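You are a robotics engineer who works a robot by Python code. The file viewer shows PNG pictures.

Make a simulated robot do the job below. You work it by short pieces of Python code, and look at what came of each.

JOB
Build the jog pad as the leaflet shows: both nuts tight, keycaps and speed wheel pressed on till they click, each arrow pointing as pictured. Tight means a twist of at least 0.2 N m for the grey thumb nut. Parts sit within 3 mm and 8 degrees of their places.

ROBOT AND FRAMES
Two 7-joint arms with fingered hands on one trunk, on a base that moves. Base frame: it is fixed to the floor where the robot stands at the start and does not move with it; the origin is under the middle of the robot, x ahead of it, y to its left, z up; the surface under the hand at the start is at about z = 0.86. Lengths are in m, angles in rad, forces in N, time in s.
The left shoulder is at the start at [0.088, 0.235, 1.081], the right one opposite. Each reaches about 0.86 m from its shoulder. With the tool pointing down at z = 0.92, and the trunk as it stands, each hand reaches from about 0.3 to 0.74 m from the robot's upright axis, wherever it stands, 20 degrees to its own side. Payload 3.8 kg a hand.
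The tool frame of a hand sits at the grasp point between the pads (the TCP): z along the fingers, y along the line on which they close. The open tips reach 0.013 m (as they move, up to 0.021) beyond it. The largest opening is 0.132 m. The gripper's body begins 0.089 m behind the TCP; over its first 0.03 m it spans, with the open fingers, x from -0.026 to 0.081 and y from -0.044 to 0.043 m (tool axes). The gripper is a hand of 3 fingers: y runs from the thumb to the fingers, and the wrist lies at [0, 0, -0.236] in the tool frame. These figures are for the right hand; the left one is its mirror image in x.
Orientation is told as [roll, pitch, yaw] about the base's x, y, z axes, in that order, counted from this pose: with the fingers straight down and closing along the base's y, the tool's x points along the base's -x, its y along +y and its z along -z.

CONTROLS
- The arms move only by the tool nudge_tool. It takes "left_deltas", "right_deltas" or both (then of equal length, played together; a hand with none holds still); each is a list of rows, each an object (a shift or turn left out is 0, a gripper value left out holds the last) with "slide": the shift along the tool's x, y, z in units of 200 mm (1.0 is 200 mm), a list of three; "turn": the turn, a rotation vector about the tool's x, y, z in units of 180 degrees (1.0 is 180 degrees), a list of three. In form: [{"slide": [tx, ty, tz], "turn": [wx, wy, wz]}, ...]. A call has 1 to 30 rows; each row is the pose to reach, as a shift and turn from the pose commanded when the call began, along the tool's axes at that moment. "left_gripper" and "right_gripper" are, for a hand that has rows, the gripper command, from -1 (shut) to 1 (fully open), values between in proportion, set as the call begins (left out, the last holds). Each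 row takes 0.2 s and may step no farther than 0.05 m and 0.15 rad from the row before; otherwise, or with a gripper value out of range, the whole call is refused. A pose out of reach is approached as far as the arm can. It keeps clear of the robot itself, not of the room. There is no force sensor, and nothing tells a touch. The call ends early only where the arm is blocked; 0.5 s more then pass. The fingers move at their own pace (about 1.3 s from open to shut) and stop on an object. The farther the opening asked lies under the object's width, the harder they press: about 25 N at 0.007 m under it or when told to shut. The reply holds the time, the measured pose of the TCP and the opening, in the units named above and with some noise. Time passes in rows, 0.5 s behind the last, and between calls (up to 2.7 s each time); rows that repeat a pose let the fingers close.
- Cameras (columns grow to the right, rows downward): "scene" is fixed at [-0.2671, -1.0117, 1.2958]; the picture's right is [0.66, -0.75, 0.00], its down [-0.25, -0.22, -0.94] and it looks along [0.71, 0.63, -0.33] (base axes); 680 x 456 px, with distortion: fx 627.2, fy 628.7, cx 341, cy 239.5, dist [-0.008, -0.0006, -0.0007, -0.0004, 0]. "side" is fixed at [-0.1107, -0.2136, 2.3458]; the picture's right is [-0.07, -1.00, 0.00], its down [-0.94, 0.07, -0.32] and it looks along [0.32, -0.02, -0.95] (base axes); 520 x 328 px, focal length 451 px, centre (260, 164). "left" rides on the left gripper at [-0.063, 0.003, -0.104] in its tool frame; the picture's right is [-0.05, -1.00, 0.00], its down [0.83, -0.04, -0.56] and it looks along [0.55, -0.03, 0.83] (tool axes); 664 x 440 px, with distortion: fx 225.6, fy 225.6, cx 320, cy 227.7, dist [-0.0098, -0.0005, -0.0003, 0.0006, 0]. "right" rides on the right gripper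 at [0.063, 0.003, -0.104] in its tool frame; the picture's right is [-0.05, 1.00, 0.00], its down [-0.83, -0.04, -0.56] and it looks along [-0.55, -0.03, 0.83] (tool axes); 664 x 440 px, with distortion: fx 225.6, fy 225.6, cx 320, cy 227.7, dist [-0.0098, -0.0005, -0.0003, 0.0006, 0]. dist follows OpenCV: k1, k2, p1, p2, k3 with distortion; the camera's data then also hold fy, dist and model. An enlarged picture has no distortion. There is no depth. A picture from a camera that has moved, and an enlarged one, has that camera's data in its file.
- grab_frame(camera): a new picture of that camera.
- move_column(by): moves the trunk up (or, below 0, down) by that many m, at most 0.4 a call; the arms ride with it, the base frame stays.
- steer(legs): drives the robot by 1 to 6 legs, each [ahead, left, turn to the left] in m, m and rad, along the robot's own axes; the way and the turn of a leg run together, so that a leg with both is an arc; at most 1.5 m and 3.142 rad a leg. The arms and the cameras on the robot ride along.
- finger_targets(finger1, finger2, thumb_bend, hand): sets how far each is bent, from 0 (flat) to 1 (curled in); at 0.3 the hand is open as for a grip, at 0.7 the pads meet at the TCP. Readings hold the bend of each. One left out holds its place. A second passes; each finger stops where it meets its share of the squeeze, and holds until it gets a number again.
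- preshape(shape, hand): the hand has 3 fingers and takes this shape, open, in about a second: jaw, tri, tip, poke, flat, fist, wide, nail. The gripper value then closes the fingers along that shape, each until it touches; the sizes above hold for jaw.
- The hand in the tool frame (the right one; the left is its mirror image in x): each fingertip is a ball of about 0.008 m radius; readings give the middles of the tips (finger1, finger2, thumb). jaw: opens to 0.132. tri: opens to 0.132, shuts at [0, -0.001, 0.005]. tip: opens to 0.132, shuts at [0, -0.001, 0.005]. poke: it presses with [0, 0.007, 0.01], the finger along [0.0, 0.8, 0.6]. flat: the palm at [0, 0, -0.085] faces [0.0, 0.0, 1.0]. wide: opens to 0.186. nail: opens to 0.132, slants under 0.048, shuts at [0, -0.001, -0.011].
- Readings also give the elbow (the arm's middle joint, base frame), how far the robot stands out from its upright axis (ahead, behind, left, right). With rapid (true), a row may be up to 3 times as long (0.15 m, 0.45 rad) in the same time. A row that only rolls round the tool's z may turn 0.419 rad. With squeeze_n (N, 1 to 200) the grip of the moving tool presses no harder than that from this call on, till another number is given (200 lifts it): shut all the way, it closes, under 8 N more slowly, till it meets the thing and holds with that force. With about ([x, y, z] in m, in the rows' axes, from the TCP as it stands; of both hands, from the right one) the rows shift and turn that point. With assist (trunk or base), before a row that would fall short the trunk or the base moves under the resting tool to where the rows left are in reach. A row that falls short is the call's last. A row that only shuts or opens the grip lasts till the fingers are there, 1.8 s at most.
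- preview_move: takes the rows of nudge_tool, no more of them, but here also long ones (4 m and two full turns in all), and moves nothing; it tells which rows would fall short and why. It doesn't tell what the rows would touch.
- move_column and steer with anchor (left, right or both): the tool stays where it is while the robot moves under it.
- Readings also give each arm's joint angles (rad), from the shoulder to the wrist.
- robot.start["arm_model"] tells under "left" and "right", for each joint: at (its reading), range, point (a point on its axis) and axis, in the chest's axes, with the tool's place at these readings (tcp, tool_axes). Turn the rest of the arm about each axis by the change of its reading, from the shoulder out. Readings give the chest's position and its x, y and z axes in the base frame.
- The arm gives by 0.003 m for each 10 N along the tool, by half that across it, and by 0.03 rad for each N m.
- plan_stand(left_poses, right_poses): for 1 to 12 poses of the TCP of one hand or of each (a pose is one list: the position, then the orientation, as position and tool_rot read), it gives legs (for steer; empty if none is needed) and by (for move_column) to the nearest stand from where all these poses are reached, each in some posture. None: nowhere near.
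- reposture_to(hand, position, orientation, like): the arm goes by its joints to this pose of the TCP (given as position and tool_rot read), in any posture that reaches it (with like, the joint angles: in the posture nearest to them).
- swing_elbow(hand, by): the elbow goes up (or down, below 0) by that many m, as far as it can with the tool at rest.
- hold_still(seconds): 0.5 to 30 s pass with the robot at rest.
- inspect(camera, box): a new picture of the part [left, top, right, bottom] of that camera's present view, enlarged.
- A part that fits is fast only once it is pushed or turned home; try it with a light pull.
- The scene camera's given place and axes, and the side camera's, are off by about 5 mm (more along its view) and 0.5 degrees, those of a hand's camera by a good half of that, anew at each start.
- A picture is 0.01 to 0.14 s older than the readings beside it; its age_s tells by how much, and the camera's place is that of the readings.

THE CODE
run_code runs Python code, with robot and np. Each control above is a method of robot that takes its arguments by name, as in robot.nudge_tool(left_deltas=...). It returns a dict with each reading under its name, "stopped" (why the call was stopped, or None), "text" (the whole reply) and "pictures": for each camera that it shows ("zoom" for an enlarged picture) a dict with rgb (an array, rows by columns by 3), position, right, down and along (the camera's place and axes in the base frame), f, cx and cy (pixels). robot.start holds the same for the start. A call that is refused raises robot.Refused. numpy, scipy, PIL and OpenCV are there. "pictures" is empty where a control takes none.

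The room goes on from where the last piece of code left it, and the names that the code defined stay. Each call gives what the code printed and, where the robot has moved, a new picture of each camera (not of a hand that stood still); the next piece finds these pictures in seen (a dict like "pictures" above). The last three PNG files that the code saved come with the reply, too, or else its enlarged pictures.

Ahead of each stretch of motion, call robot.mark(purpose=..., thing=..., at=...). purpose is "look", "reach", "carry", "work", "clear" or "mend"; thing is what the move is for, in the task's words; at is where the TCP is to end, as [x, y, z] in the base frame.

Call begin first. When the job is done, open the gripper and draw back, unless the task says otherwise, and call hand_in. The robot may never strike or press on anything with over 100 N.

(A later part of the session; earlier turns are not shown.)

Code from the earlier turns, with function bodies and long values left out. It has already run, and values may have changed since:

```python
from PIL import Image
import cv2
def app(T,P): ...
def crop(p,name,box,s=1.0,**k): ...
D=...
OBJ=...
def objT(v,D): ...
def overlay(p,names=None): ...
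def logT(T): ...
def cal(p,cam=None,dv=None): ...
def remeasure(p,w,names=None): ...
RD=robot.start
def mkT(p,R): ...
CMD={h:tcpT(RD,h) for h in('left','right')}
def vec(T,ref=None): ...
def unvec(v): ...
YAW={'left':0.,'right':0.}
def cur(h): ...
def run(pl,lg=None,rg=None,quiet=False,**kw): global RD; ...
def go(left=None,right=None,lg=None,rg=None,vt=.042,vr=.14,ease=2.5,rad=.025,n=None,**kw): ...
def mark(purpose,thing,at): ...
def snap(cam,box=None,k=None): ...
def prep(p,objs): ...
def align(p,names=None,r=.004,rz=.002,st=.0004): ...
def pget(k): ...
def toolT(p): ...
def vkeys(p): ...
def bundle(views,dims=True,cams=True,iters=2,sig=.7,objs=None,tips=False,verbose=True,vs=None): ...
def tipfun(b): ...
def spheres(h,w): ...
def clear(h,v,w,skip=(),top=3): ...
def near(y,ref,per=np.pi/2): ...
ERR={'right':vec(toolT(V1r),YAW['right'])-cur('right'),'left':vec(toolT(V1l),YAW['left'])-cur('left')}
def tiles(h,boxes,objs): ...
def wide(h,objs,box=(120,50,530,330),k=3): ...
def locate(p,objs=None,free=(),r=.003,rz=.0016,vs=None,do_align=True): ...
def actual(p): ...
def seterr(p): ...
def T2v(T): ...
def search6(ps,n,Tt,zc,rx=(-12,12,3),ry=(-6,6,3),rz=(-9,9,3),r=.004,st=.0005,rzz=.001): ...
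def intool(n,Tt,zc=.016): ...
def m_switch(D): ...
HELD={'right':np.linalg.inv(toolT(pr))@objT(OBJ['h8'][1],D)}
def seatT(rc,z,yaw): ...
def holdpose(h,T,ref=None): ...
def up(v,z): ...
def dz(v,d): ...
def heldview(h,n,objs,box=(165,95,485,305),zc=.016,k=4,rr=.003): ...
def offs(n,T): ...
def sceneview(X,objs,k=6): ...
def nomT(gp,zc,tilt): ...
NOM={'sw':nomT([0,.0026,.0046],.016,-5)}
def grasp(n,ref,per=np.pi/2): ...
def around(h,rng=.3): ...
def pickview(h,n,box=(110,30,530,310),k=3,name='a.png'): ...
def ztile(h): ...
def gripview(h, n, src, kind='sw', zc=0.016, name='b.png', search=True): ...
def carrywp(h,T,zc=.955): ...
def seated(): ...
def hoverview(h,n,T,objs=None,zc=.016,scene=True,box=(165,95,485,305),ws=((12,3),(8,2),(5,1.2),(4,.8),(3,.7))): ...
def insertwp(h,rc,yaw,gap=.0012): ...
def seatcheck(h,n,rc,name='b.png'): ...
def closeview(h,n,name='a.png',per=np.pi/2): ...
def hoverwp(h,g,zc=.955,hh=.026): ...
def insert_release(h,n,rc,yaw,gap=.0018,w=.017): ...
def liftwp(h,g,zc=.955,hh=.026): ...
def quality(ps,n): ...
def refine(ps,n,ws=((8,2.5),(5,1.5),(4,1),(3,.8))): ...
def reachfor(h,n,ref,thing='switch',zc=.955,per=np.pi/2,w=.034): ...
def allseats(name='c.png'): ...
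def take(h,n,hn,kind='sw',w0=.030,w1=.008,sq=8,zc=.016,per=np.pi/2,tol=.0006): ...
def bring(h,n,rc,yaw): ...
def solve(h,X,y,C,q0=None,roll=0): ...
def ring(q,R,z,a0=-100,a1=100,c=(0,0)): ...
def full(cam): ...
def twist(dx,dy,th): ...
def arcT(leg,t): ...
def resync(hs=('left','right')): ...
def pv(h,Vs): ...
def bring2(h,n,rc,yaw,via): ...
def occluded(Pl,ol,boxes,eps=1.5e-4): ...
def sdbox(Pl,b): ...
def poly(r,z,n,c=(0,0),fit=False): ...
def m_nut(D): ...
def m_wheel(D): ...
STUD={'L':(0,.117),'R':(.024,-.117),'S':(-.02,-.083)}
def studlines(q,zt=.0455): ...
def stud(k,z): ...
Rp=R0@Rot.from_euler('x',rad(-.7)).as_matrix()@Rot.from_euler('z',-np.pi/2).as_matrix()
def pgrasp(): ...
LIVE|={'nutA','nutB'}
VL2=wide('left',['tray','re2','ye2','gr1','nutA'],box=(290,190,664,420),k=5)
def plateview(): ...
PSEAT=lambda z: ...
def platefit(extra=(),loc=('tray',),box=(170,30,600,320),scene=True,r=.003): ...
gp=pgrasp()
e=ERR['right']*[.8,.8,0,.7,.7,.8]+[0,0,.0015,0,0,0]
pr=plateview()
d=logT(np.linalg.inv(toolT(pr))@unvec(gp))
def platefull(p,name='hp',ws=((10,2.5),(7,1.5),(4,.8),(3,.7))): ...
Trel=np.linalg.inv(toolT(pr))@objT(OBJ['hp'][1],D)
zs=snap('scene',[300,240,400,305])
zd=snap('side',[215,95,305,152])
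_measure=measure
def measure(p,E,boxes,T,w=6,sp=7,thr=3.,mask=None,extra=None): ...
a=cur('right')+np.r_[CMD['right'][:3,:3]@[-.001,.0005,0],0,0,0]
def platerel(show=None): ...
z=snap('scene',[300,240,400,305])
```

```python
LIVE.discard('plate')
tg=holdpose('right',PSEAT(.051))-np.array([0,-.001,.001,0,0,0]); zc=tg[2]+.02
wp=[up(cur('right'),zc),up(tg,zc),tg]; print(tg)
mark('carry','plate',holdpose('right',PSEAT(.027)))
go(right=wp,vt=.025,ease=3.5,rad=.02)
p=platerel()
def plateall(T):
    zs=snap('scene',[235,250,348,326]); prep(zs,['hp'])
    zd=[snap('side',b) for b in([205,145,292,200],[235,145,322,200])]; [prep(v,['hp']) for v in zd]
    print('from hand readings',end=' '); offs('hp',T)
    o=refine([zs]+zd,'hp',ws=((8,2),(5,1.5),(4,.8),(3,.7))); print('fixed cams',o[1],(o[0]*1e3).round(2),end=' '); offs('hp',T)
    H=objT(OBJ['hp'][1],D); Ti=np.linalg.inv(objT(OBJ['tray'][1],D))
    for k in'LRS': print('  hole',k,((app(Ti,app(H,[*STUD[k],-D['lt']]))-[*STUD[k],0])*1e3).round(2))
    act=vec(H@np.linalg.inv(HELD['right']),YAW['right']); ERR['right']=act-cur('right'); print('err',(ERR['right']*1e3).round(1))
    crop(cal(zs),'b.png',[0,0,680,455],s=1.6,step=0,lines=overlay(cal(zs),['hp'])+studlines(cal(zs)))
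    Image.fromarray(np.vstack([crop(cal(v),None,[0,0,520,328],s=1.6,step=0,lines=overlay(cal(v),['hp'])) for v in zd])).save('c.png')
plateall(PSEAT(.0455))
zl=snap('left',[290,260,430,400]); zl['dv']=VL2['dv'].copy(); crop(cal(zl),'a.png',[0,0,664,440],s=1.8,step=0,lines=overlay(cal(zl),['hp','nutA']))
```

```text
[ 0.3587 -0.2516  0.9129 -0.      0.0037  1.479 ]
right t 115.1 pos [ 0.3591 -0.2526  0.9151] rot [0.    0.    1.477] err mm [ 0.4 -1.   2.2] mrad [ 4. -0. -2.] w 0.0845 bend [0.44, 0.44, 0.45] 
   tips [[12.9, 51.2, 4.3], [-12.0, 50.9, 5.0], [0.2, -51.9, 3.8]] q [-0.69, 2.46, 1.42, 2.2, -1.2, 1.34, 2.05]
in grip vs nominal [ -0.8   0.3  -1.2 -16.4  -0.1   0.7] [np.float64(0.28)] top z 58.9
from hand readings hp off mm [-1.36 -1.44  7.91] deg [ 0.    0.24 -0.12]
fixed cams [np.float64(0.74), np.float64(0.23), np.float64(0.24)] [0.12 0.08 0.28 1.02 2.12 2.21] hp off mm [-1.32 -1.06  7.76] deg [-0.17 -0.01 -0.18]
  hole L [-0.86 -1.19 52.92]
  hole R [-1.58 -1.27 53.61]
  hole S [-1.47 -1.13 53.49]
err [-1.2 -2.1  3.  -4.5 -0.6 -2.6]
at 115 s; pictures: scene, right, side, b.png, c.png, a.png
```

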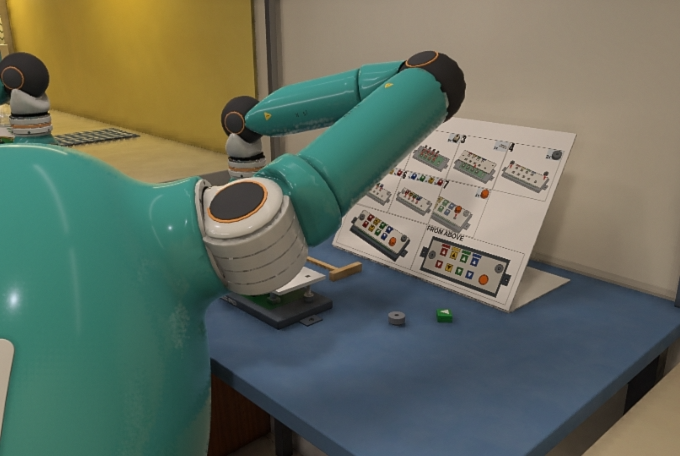

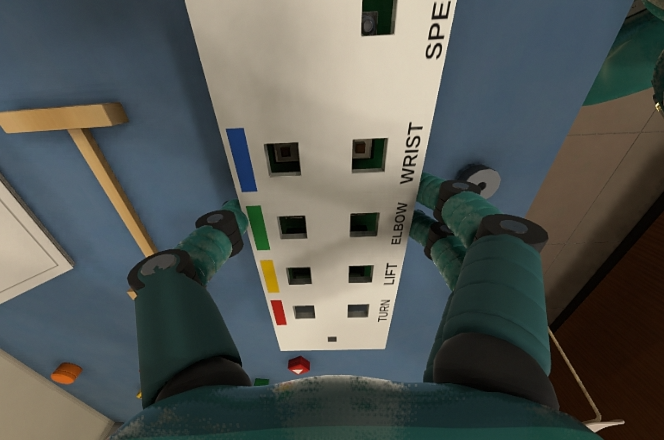

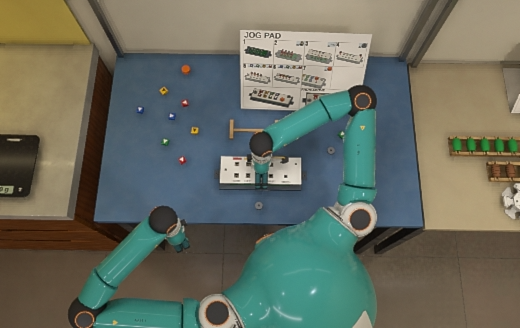

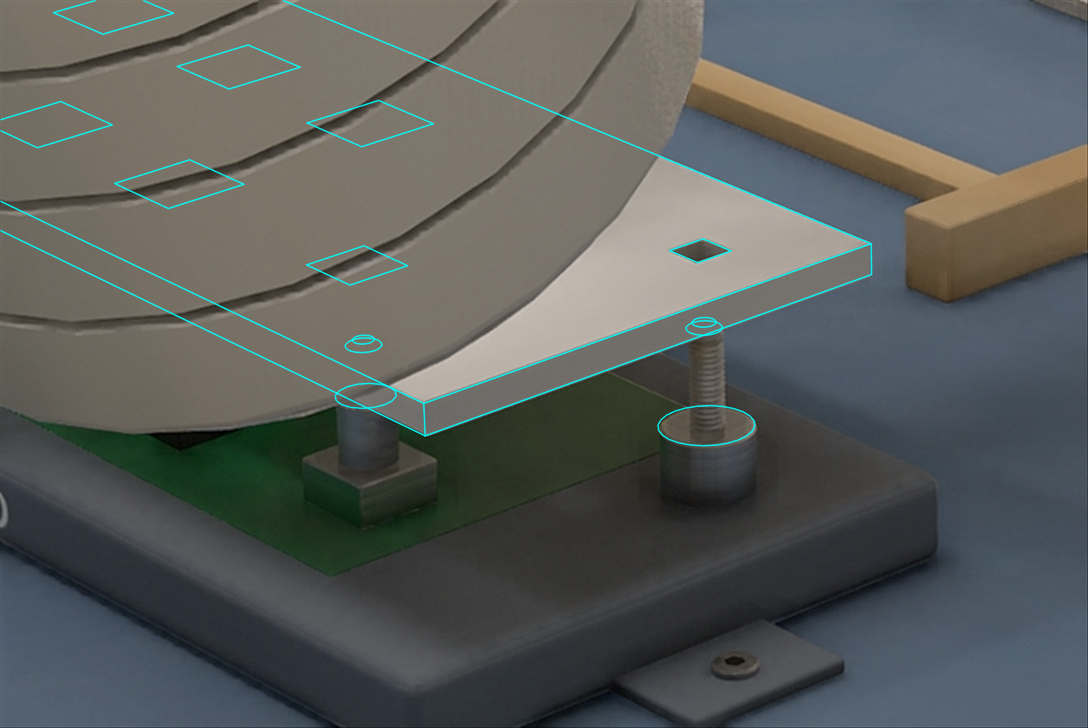

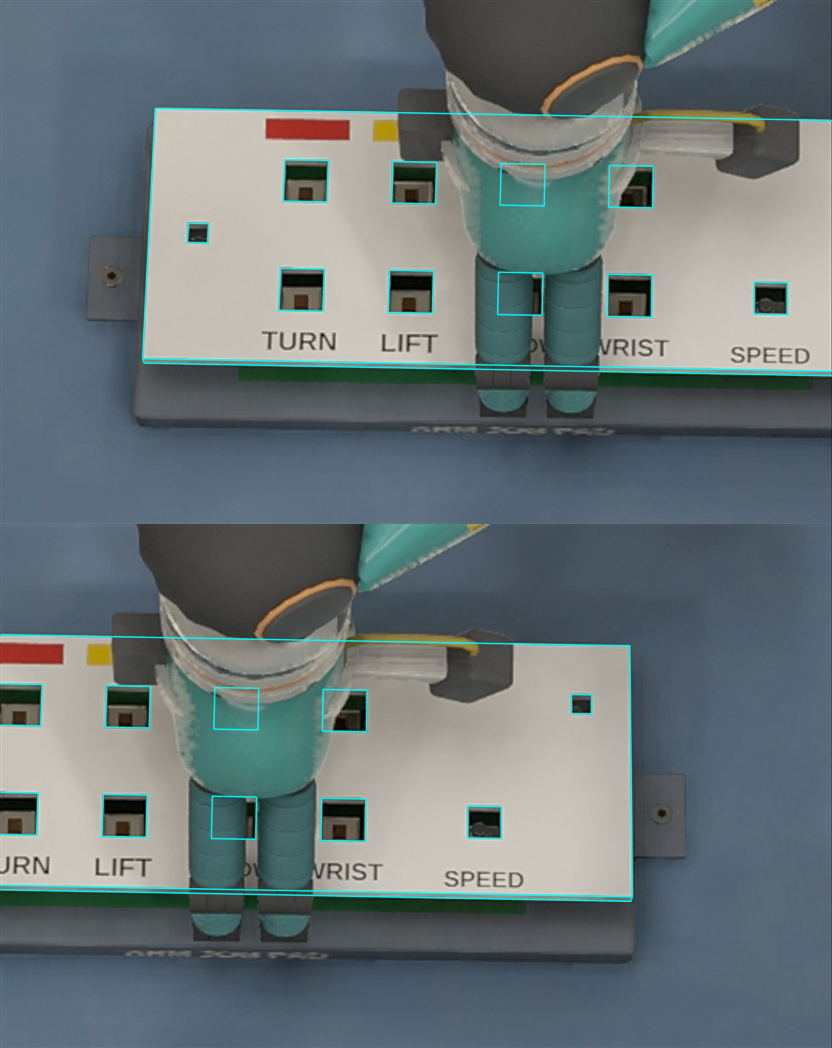

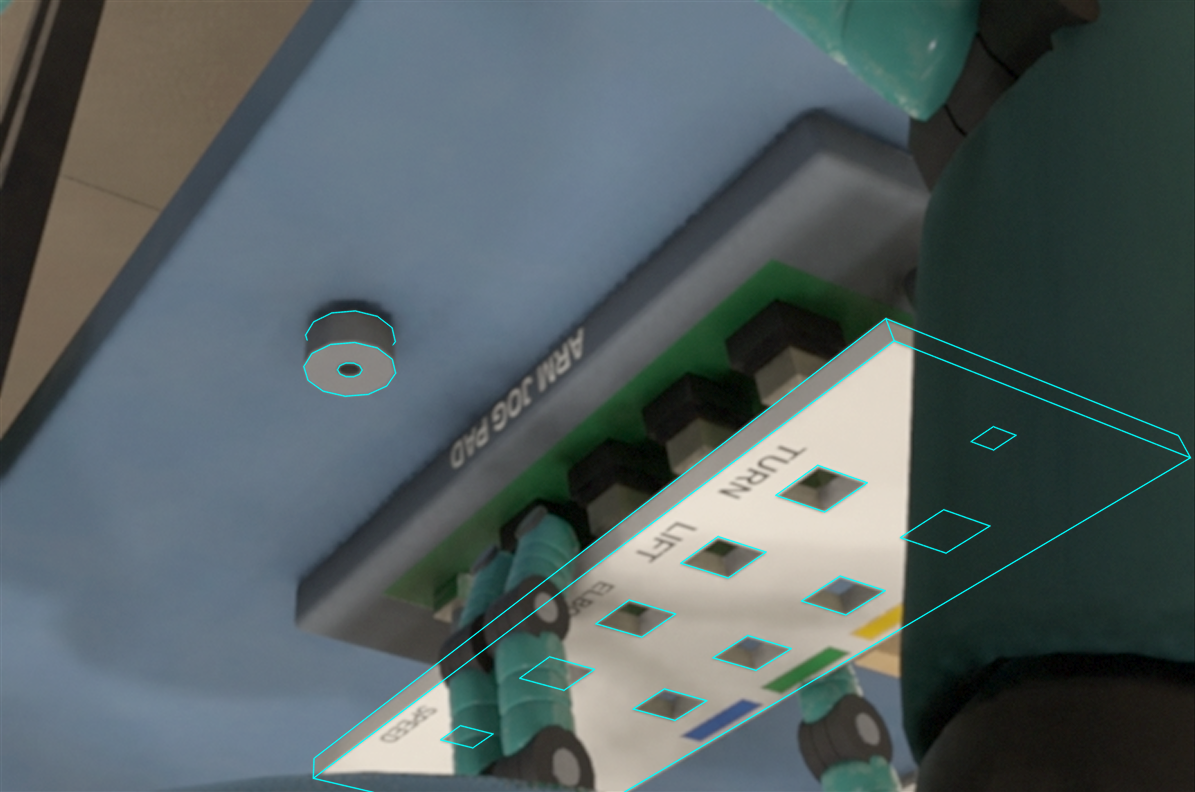

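```python
def plateall(T):
    zs=snap('scene',[235,250,348,326]); prep(zs,['hp'])
    m=np.zeros(zs['mask'].shape,np.uint8); cv2.fillPoly(m,[np.array([[0,0],[450,0],[445,60],[415,112],[340,195],[245,250],[120,280],[0,275]])],1); zs['mask']|=m>0
    zd=[snap('side',b) for b in([205,145,292,200],[235,145,322,200])]; [prep(v,['hp']) for v in zd]
    zl=snap('left',[300,275,411,385]); prep(zl,['nutA']); zl['dv']=VL2['dv'].copy()
    o=refine([zs,zl]+zd,'hp',ws=((8,2),(5,1.5),(4,.8),(3,.7))); print('fixed cams',o[1],(o[0]*1e3).round(2),end=' '); offs('hp',T)
    H=objT(OBJ['hp'][1],D); Ti=np.linalg.inv(objT(OBJ['tray'][1],D))
    for k in'LRS': print('  hole',k,((app(Ti,app(H,[*STUD[k],-D['lt']]))-[*STUD[k],0])*1e3).round(2))
    act=vec(H@np.linalg.inv(HELD['right']),YAW['right']); ERR['right']=act-cur('right'); print('err',(ERR['right']*1e3).round(1))
    crop(cal(zs),'b.png',[150,100,680,455],s=2,step=0,lines=overlay(cal(zs),['hp']))
    crop(cal(zl),'a.png',[100,0,664,440],s=1.8,step=0,lines=overlay(cal(zl),['hp','nutA']))
    Image.fromarray(np.hstack([crop(cal(v),None,b,s=2,step=0) for v,b in zip(zd,([40,40,300,260],[200,40,460,260]))])).save('c.png')
a=holdpose('right',PSEAT(.047))-ERR['right']; print((a-cur('right'))*1e3)
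go(right=[a],vt=.003,ease=1.5)
p=platerel(); plateall(PSEAT(.0455))
```

```text
[ 1.3291  1.0725 -6.2681  0.3928 -2.8874  3.0785]
right t 116.2 pos [ 0.3606 -0.2516  0.9076] rot [0.    0.    1.477] err mm [ 0.6 -1.1  0.9] mrad [ 1. -0. -5.] w 0.0845 bend [0.44, 0.44, 0.45] 
   tips [[12.9, 51.2, 4.3], [-12.0, 50.9, 5.0], [0.2, -51.9, 3.8]] q [-0.7, 2.46, 1.4, 2.2, -1.22, 1.32, 2.05]
in grip vs nominal [ -0.8   0.3  -1.2 -16.8  -0.5   0.7] [np.float64(0.26)] top z 50.2
fixed cams [np.float64(0.67), np.float64(0.33), np.float64(0.23), np.float64(0.24)] [0.07 0.07 0.06 0.89 0.67 1.47] hp off mm [ 0.88  0.57 -0.06] deg [-0.1  -0.03 -0.16]
  hole L [ 1.16  0.64 45.25]
  hole R [ 0.5   0.57 45.65]
  hole S [ 0.6   0.7  45.57]
err [-0.4 -1.6  1.4 -5.6  1.3 -5.5]
at 116 s; pictures: scene, right, side, b.png, a.png, c.png
```

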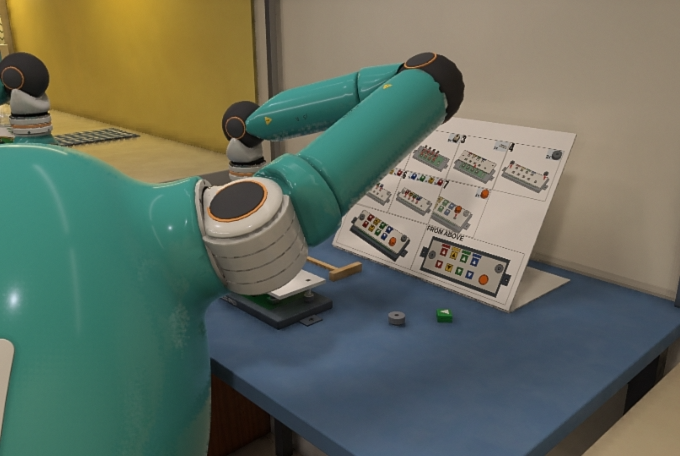

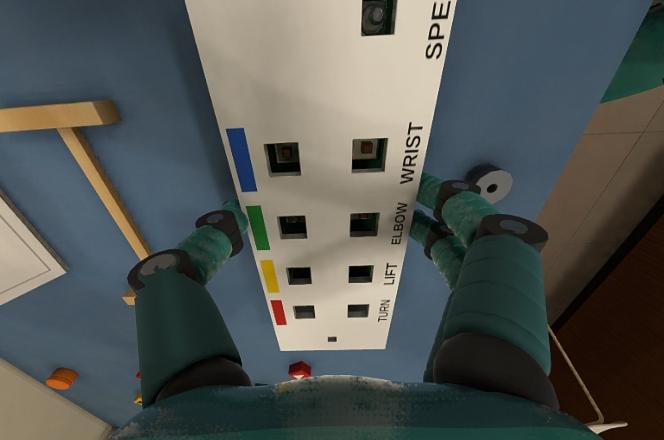

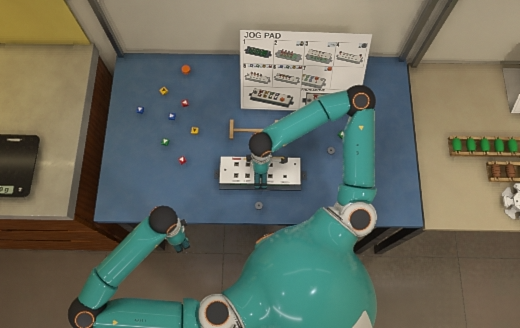

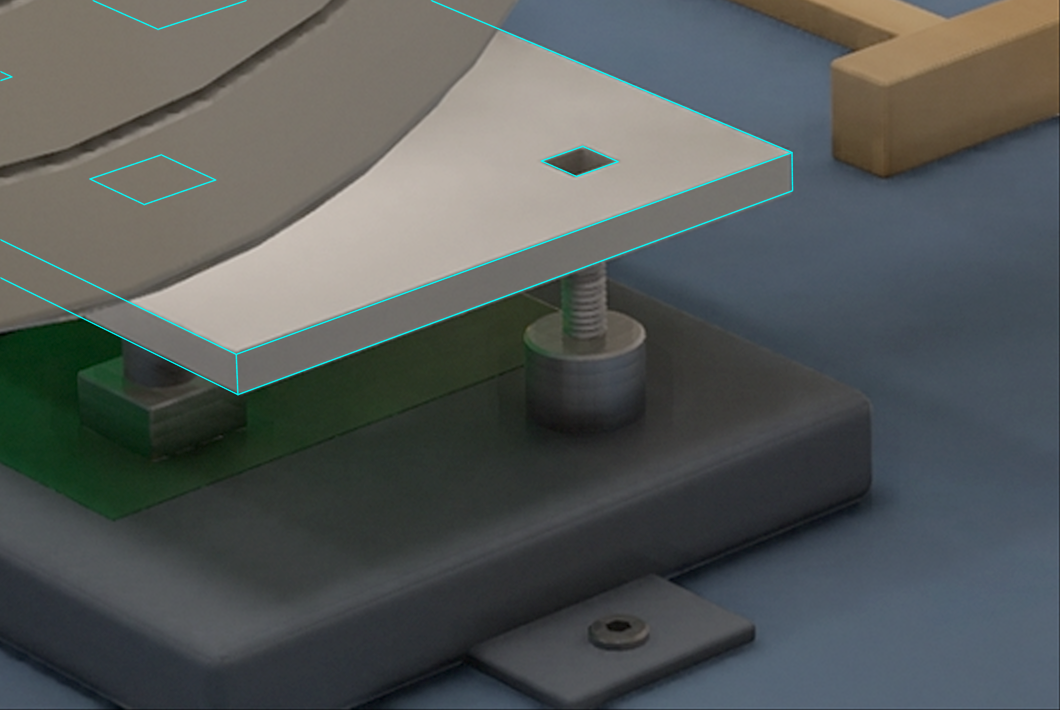

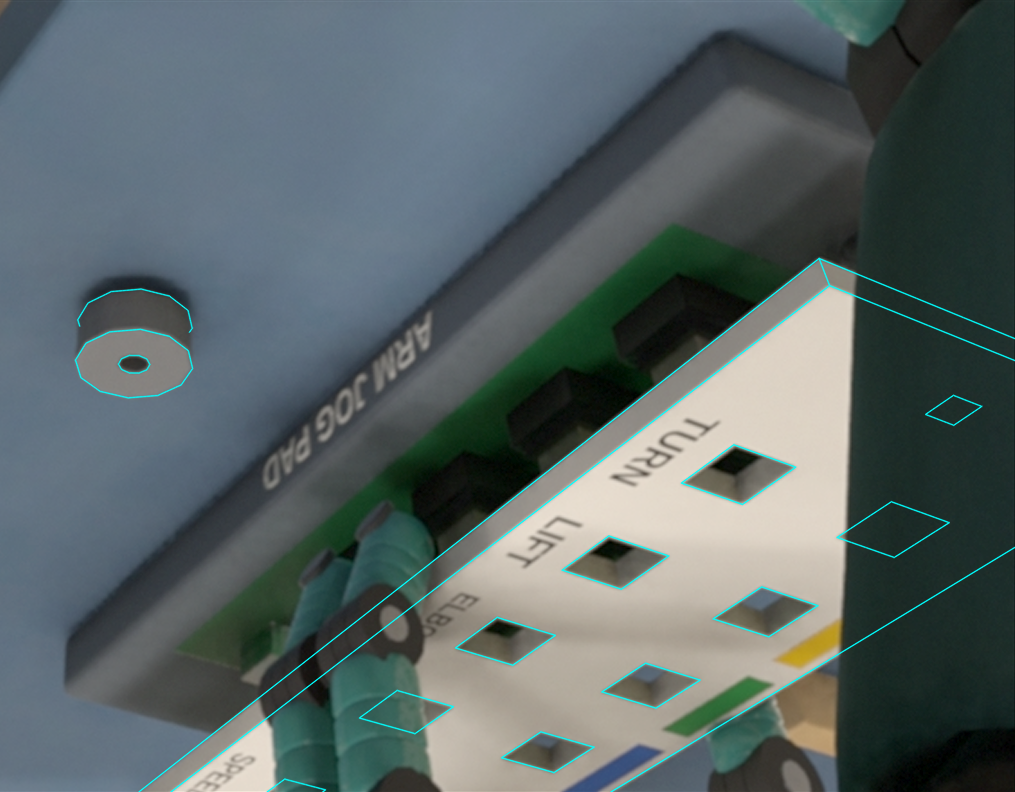

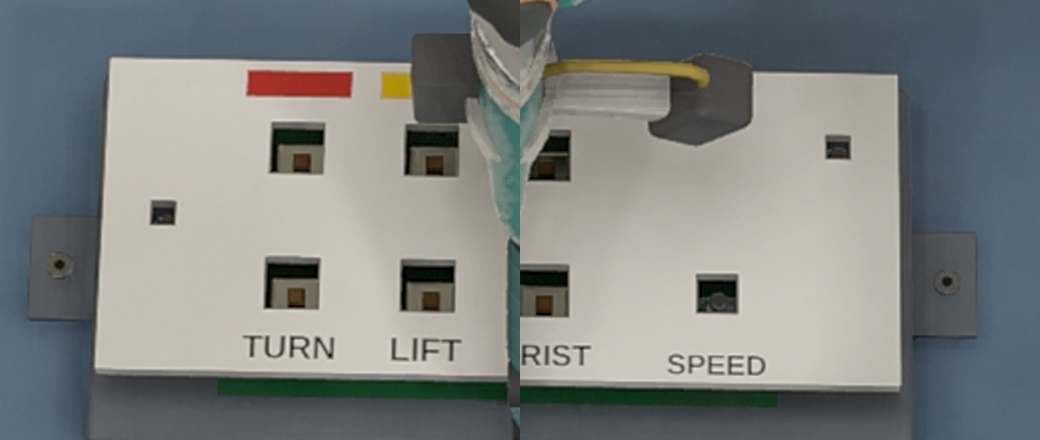

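```python
a=cur('right')+[-.0007,-.0005,0,0,0,.003]
run({'right':np.array([a,dz(a,-.001),dz(a,-.003),dz(a,-.0055),dz(a,-.0078)])})
p=platerel(); plateall(PSEAT(.038))
```

```text
right t 117.5 pos [ 0.3585 -0.2505  0.8988] rot [0.001 0.001 1.485] err mm [-0.8  0.5 -0.1] mrad [-0.  1. -0.] w 0.0845 bend [0.44, 0.44, 0.45] 
   tips [[12.9, 51.2, 4.3], [-12.0, 50.9, 5.0], [0.2, -51.9, 3.8]] q [-0.71, 2.47, 1.39, 2.21, -1.24, 1.3, 2.05]
in grip vs nominal [ -0.7   0.3  -1.2 -17.1 -10.1   4.2] [np.float64(0.35)] top z 43.7
fixed cams [np.float64(0.67), np.float64(0.43), np.float64(0.14), np.float64(0.13)] [0.07 0.07 0.06 0.86 0.68 1.43] hp off mm [-0.76 -0.44 -0.62] deg [ 0.44 -0.05  0.08]
  hole L [-0.89 -0.47 38.28]
  hole R [-0.54 -0.43 36.49]
  hole S [-0.59 -0.49 36.74]
err [-1.3 -2.   1.1 -5.5  1.7 -0.6]
at 118 s; pictures: scene, right, side, b.png, a.png, c.png
```

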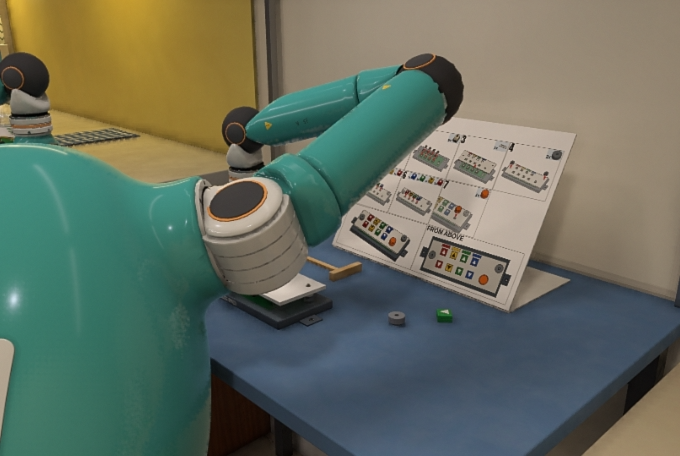

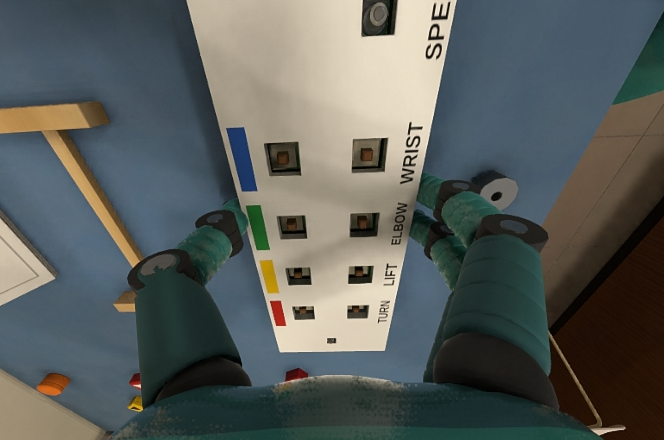

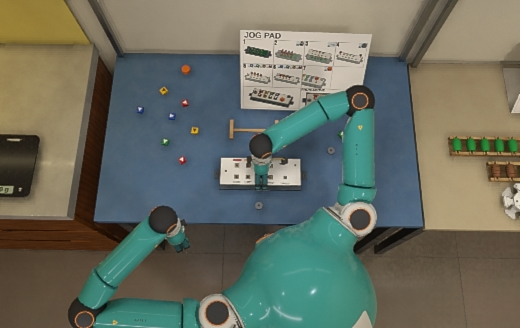

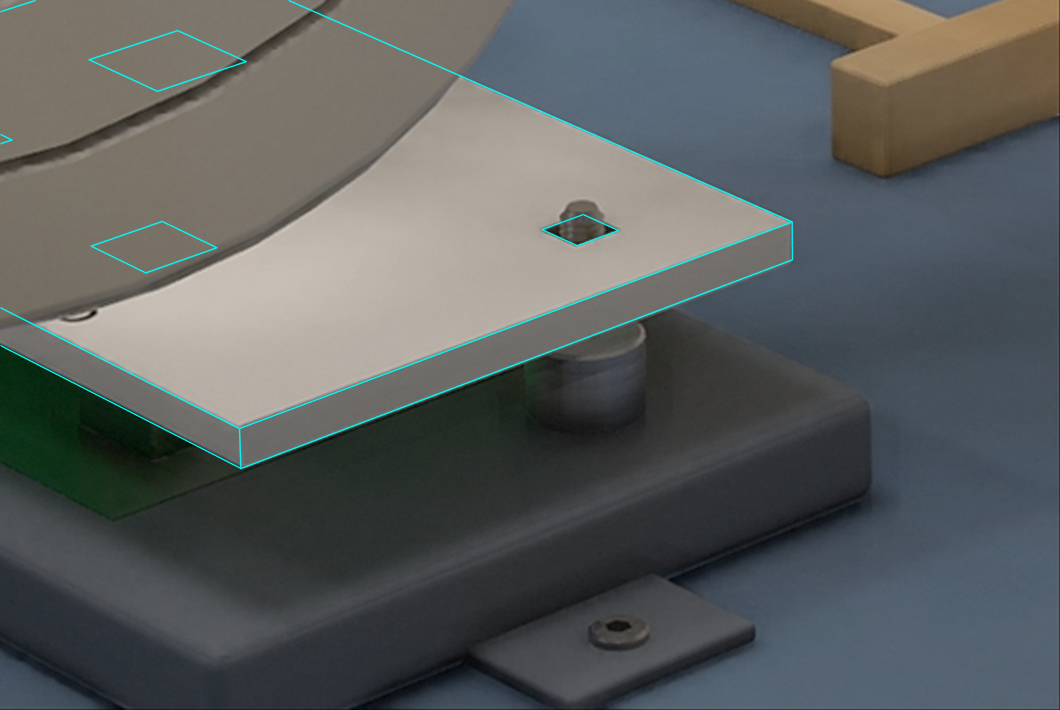

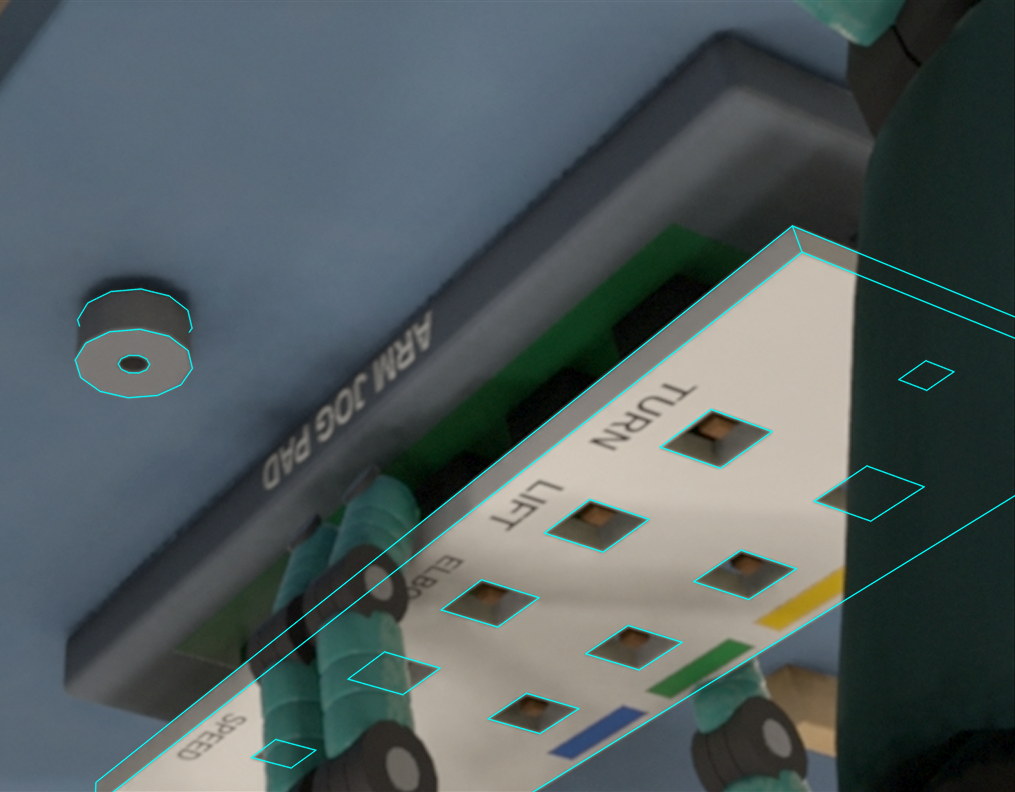

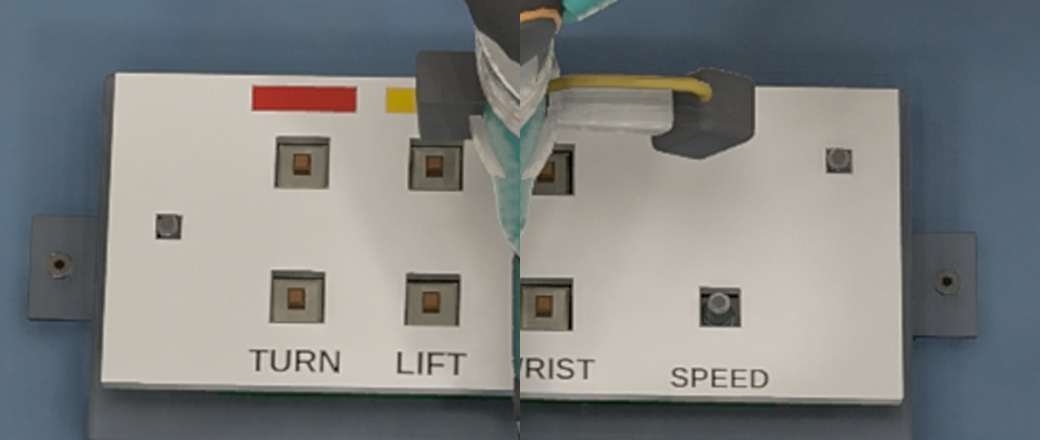

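```python
a=cur('right')+[.00035,.00025,0,0,0,0]
run({'right':np.array([a,dz(a,-.0012),dz(a,-.003),dz(a,-.005),dz(a,-.007),dz(a,-.0086)])})
p=platerel(); plateall(PSEAT(.027))
```

```text
right t 119.2 pos [ 0.3585 -0.2506  0.8916] rot [0.001 0.001 1.485] err mm [-1.1  0.2  1.3] mrad [-0.  1. -0.] w 0.0845 bend [0.44, 0.44, 0.45] 
   tips [[12.9, 51.2, 4.3], [-12.0, 50.9, 5.0], [0.0, -50.8, 3.8]] q [-0.74, 2.47, 1.39, 2.21, -1.26, 1.29, 2.06]
in grip vs nominal [ -0.8   0.3  -1.2 -18.6   2.4   1.7] [np.float64(0.58)] top z 34.5
fixed cams [np.float64(0.64), np.float64(0.24), np.float64(0.27), np.float64(0.27)] [0.07 0.08 0.07 0.87 0.71 1.34] hp off mm [0.38 0.53 2.47] deg [-0.34  0.11  0.23]
  hole L [-0.14  0.53 28.75]
  hole R [ 0.79  0.63 30.16]
  hole S [ 0.65  0.45 30.  ]
err [-0.6 -1.4  1.9 -5.4  3.  -0.7]
at 119 s; pictures: scene, right, side, b.png, a.png, c.png
```

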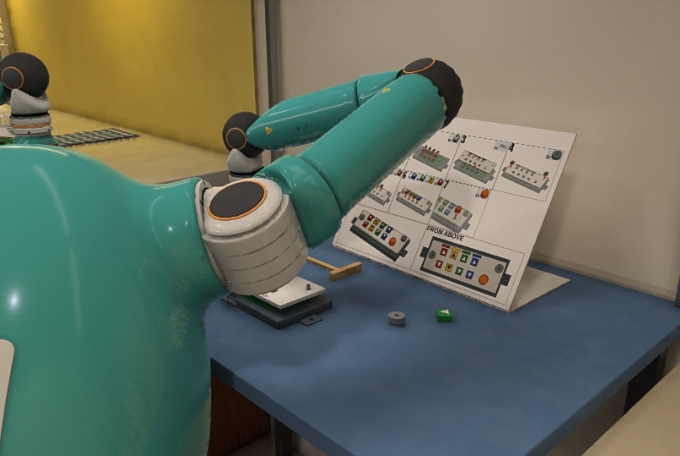

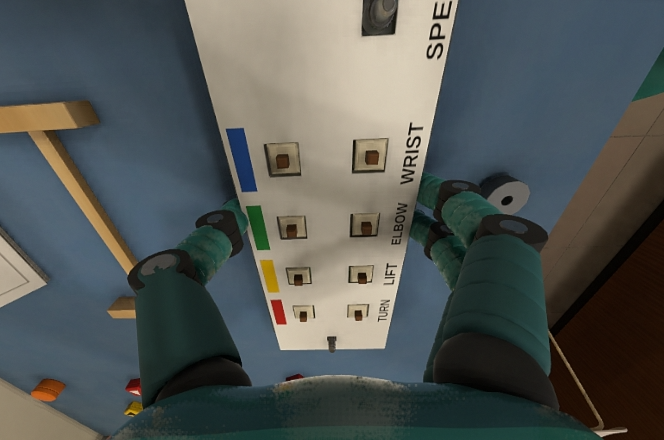

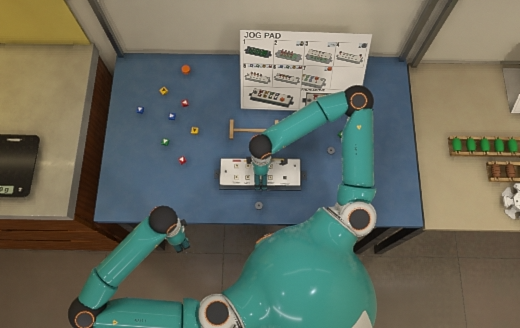

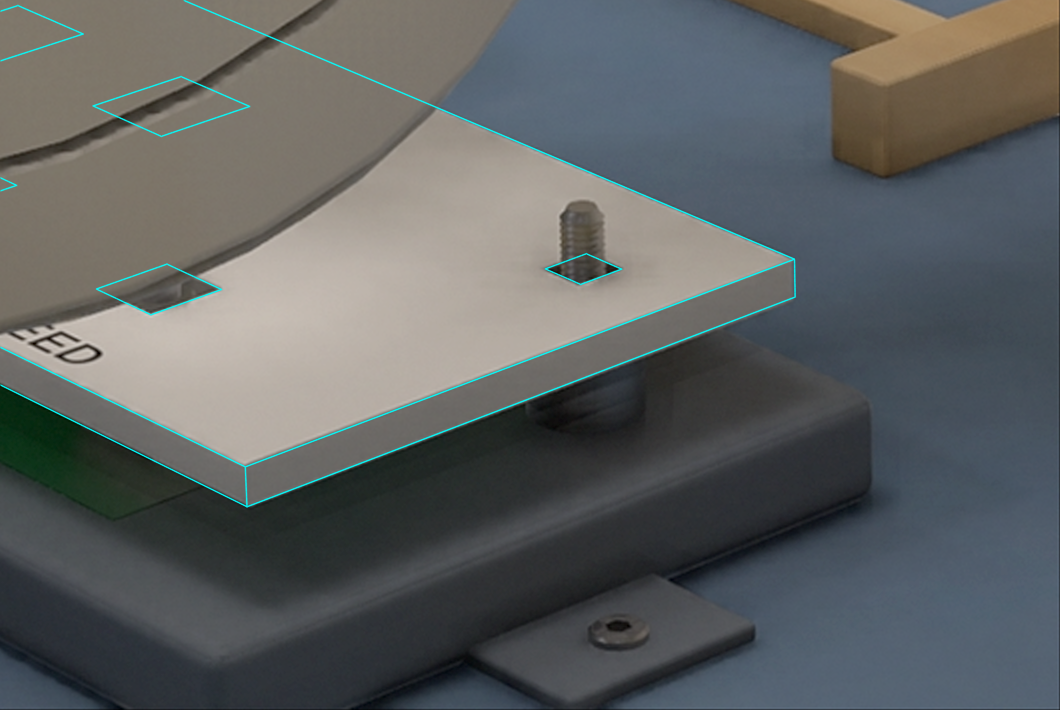

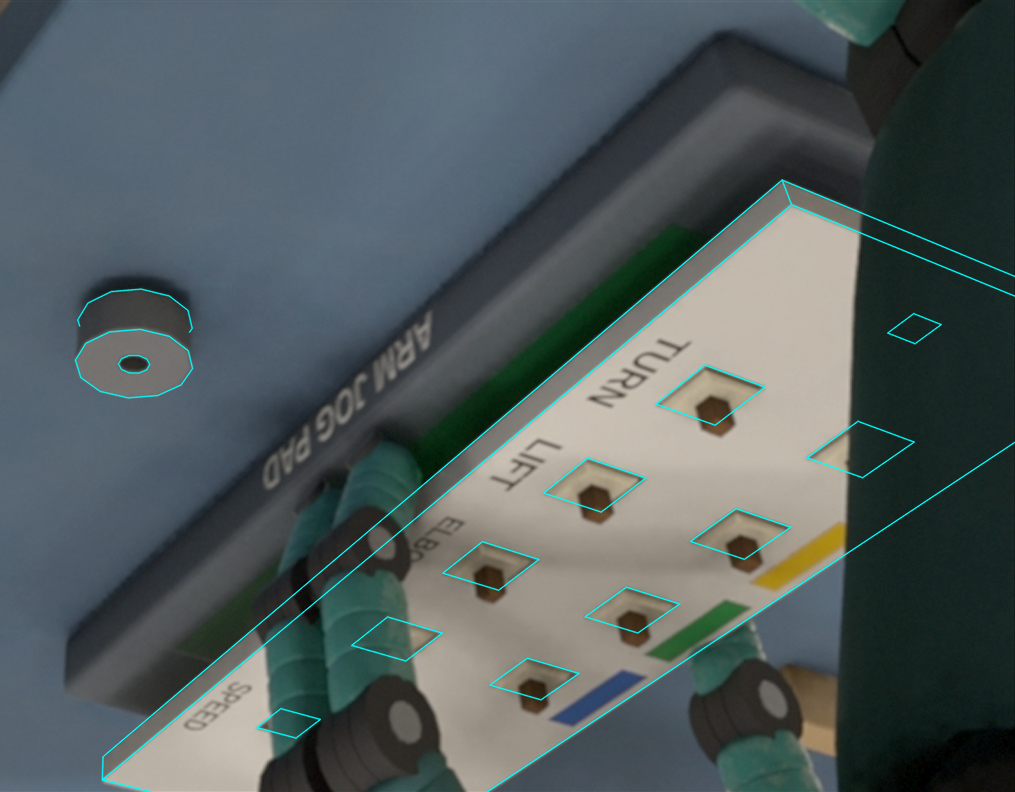

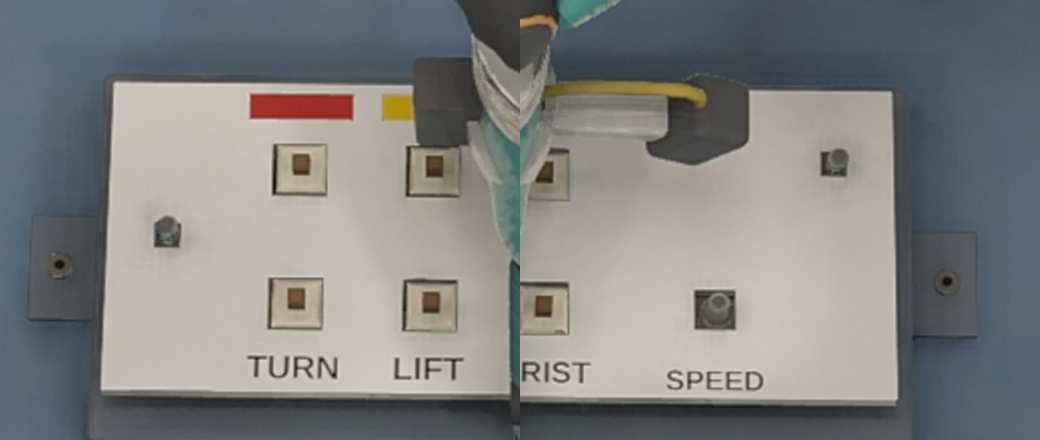

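```python
mark('clear','plate',cur('right'))
a=dz(cur('right'),-.0006)
go(right=[a],rg=.104,n=3)
OBJ['hp'][1]=T2v(PSEAT(.0272)); plateall(PSEAT(.027))
```

```text
right t 121.0 pos [ 0.3594 -0.2513  0.8901] rot [ 0.001 -0.001  1.487] err mm [-0.2 -0.5  0.4] mrad [2. 0. 2.] w 0.1018 bend [0.39, 0.38, 0.4] 
   tips [[11.7, 59.9, 4.6], [-11.8, 59.9, 4.8], [0.1, -60.8, 3.5]] q [-0.74, 2.47, 1.39, 2.22, -1.26, 1.29, 2.06]
fixed cams [np.float64(0.52), np.float64(0.24), np.float64(0.29), np.float64(0.32)] [0.07 0.08 0.07 0.87 0.73 1.34] hp off mm [0.57 0.41 0.41] deg [-0.03 -0.46  0.11]
  hole L [ 0.35  0.46 27.44]
  hole R [ 0.8   0.5  27.58]
  hole S [ 0.74  0.42 27.23]
err [ -0.3  -1.5   0.4 -14.8  -3.4  -2.7]
at 121 s; pictures: scene, right, side, b.png, a.png, c.png
```

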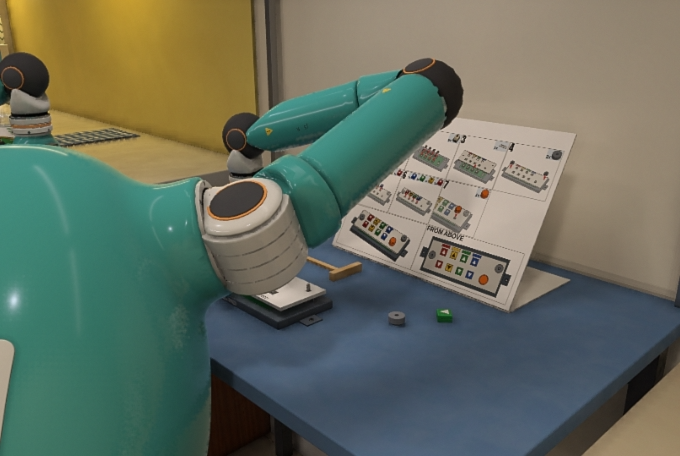

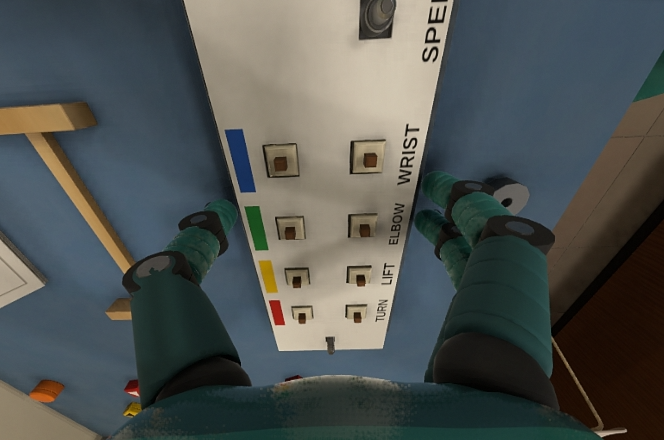

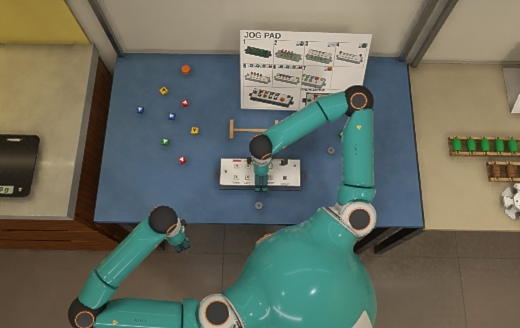

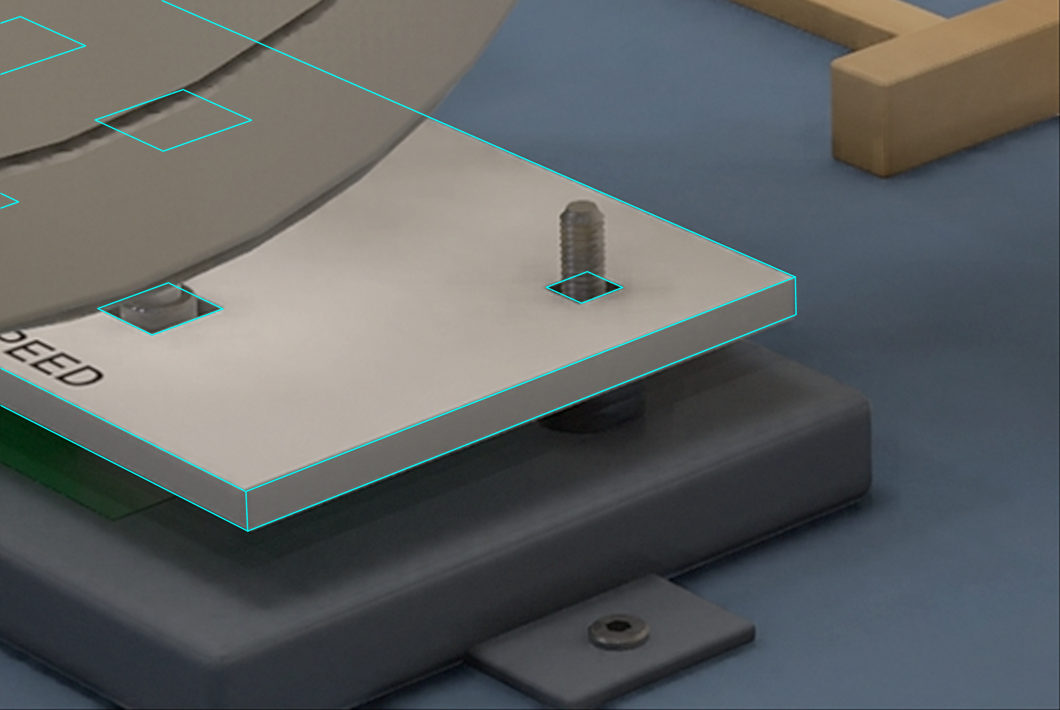

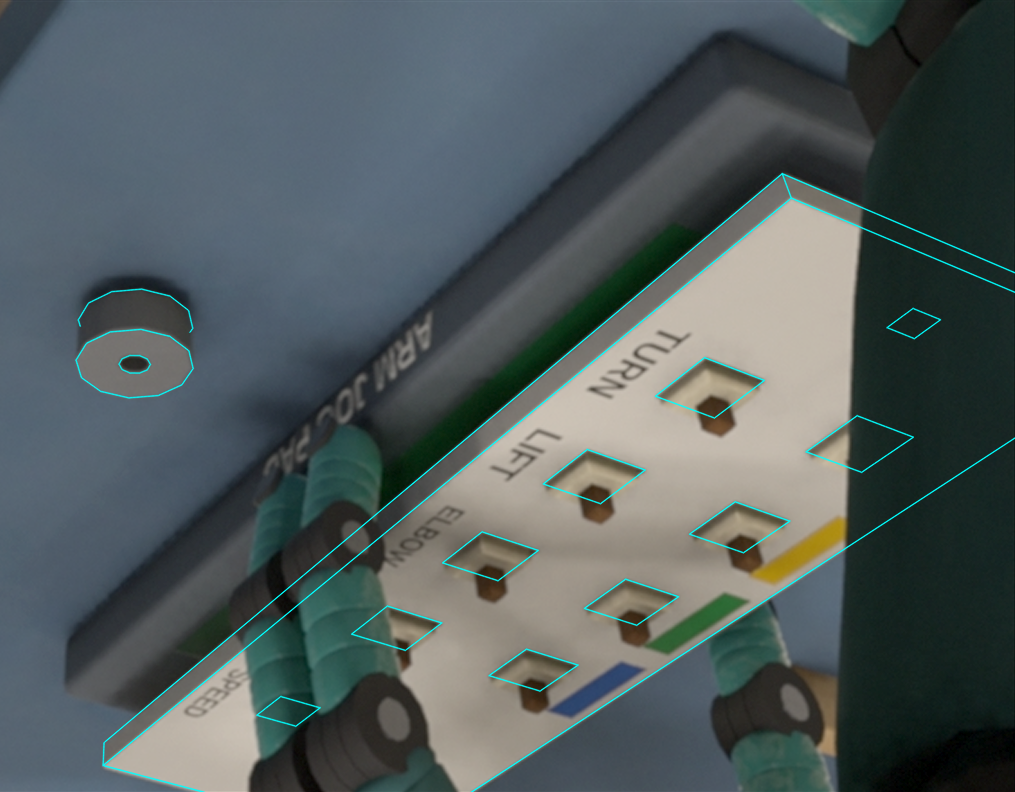

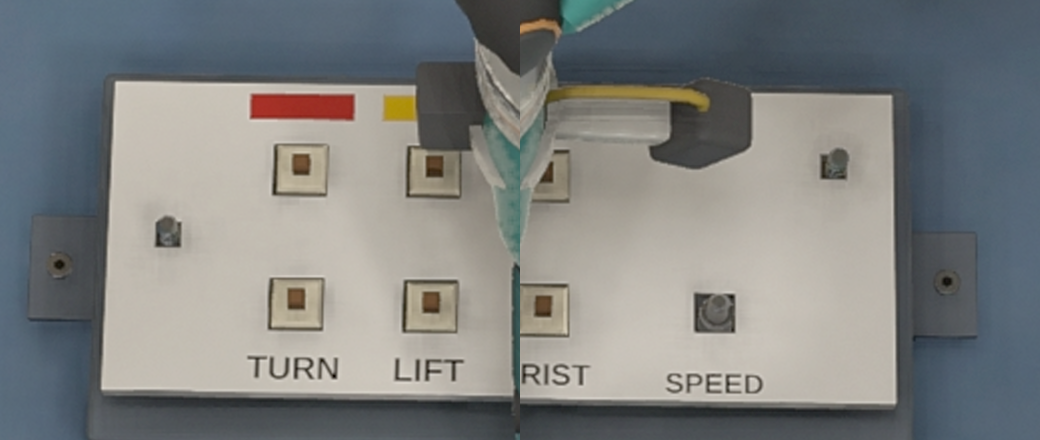

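```python
import inspect as _i
for c,nm in (('scene','a.png'),('side','b.png'),('right','c.png')):
    p=robot.grab_frame(camera=c)['pictures'][c]; im=Image.fromarray(p['rgb']); im.resize((im.width*3//2,im.height*3//2),Image.LANCZOS).save(nm)
```

```text
at 121 s; pictures: a.png, b.png, c.png
```

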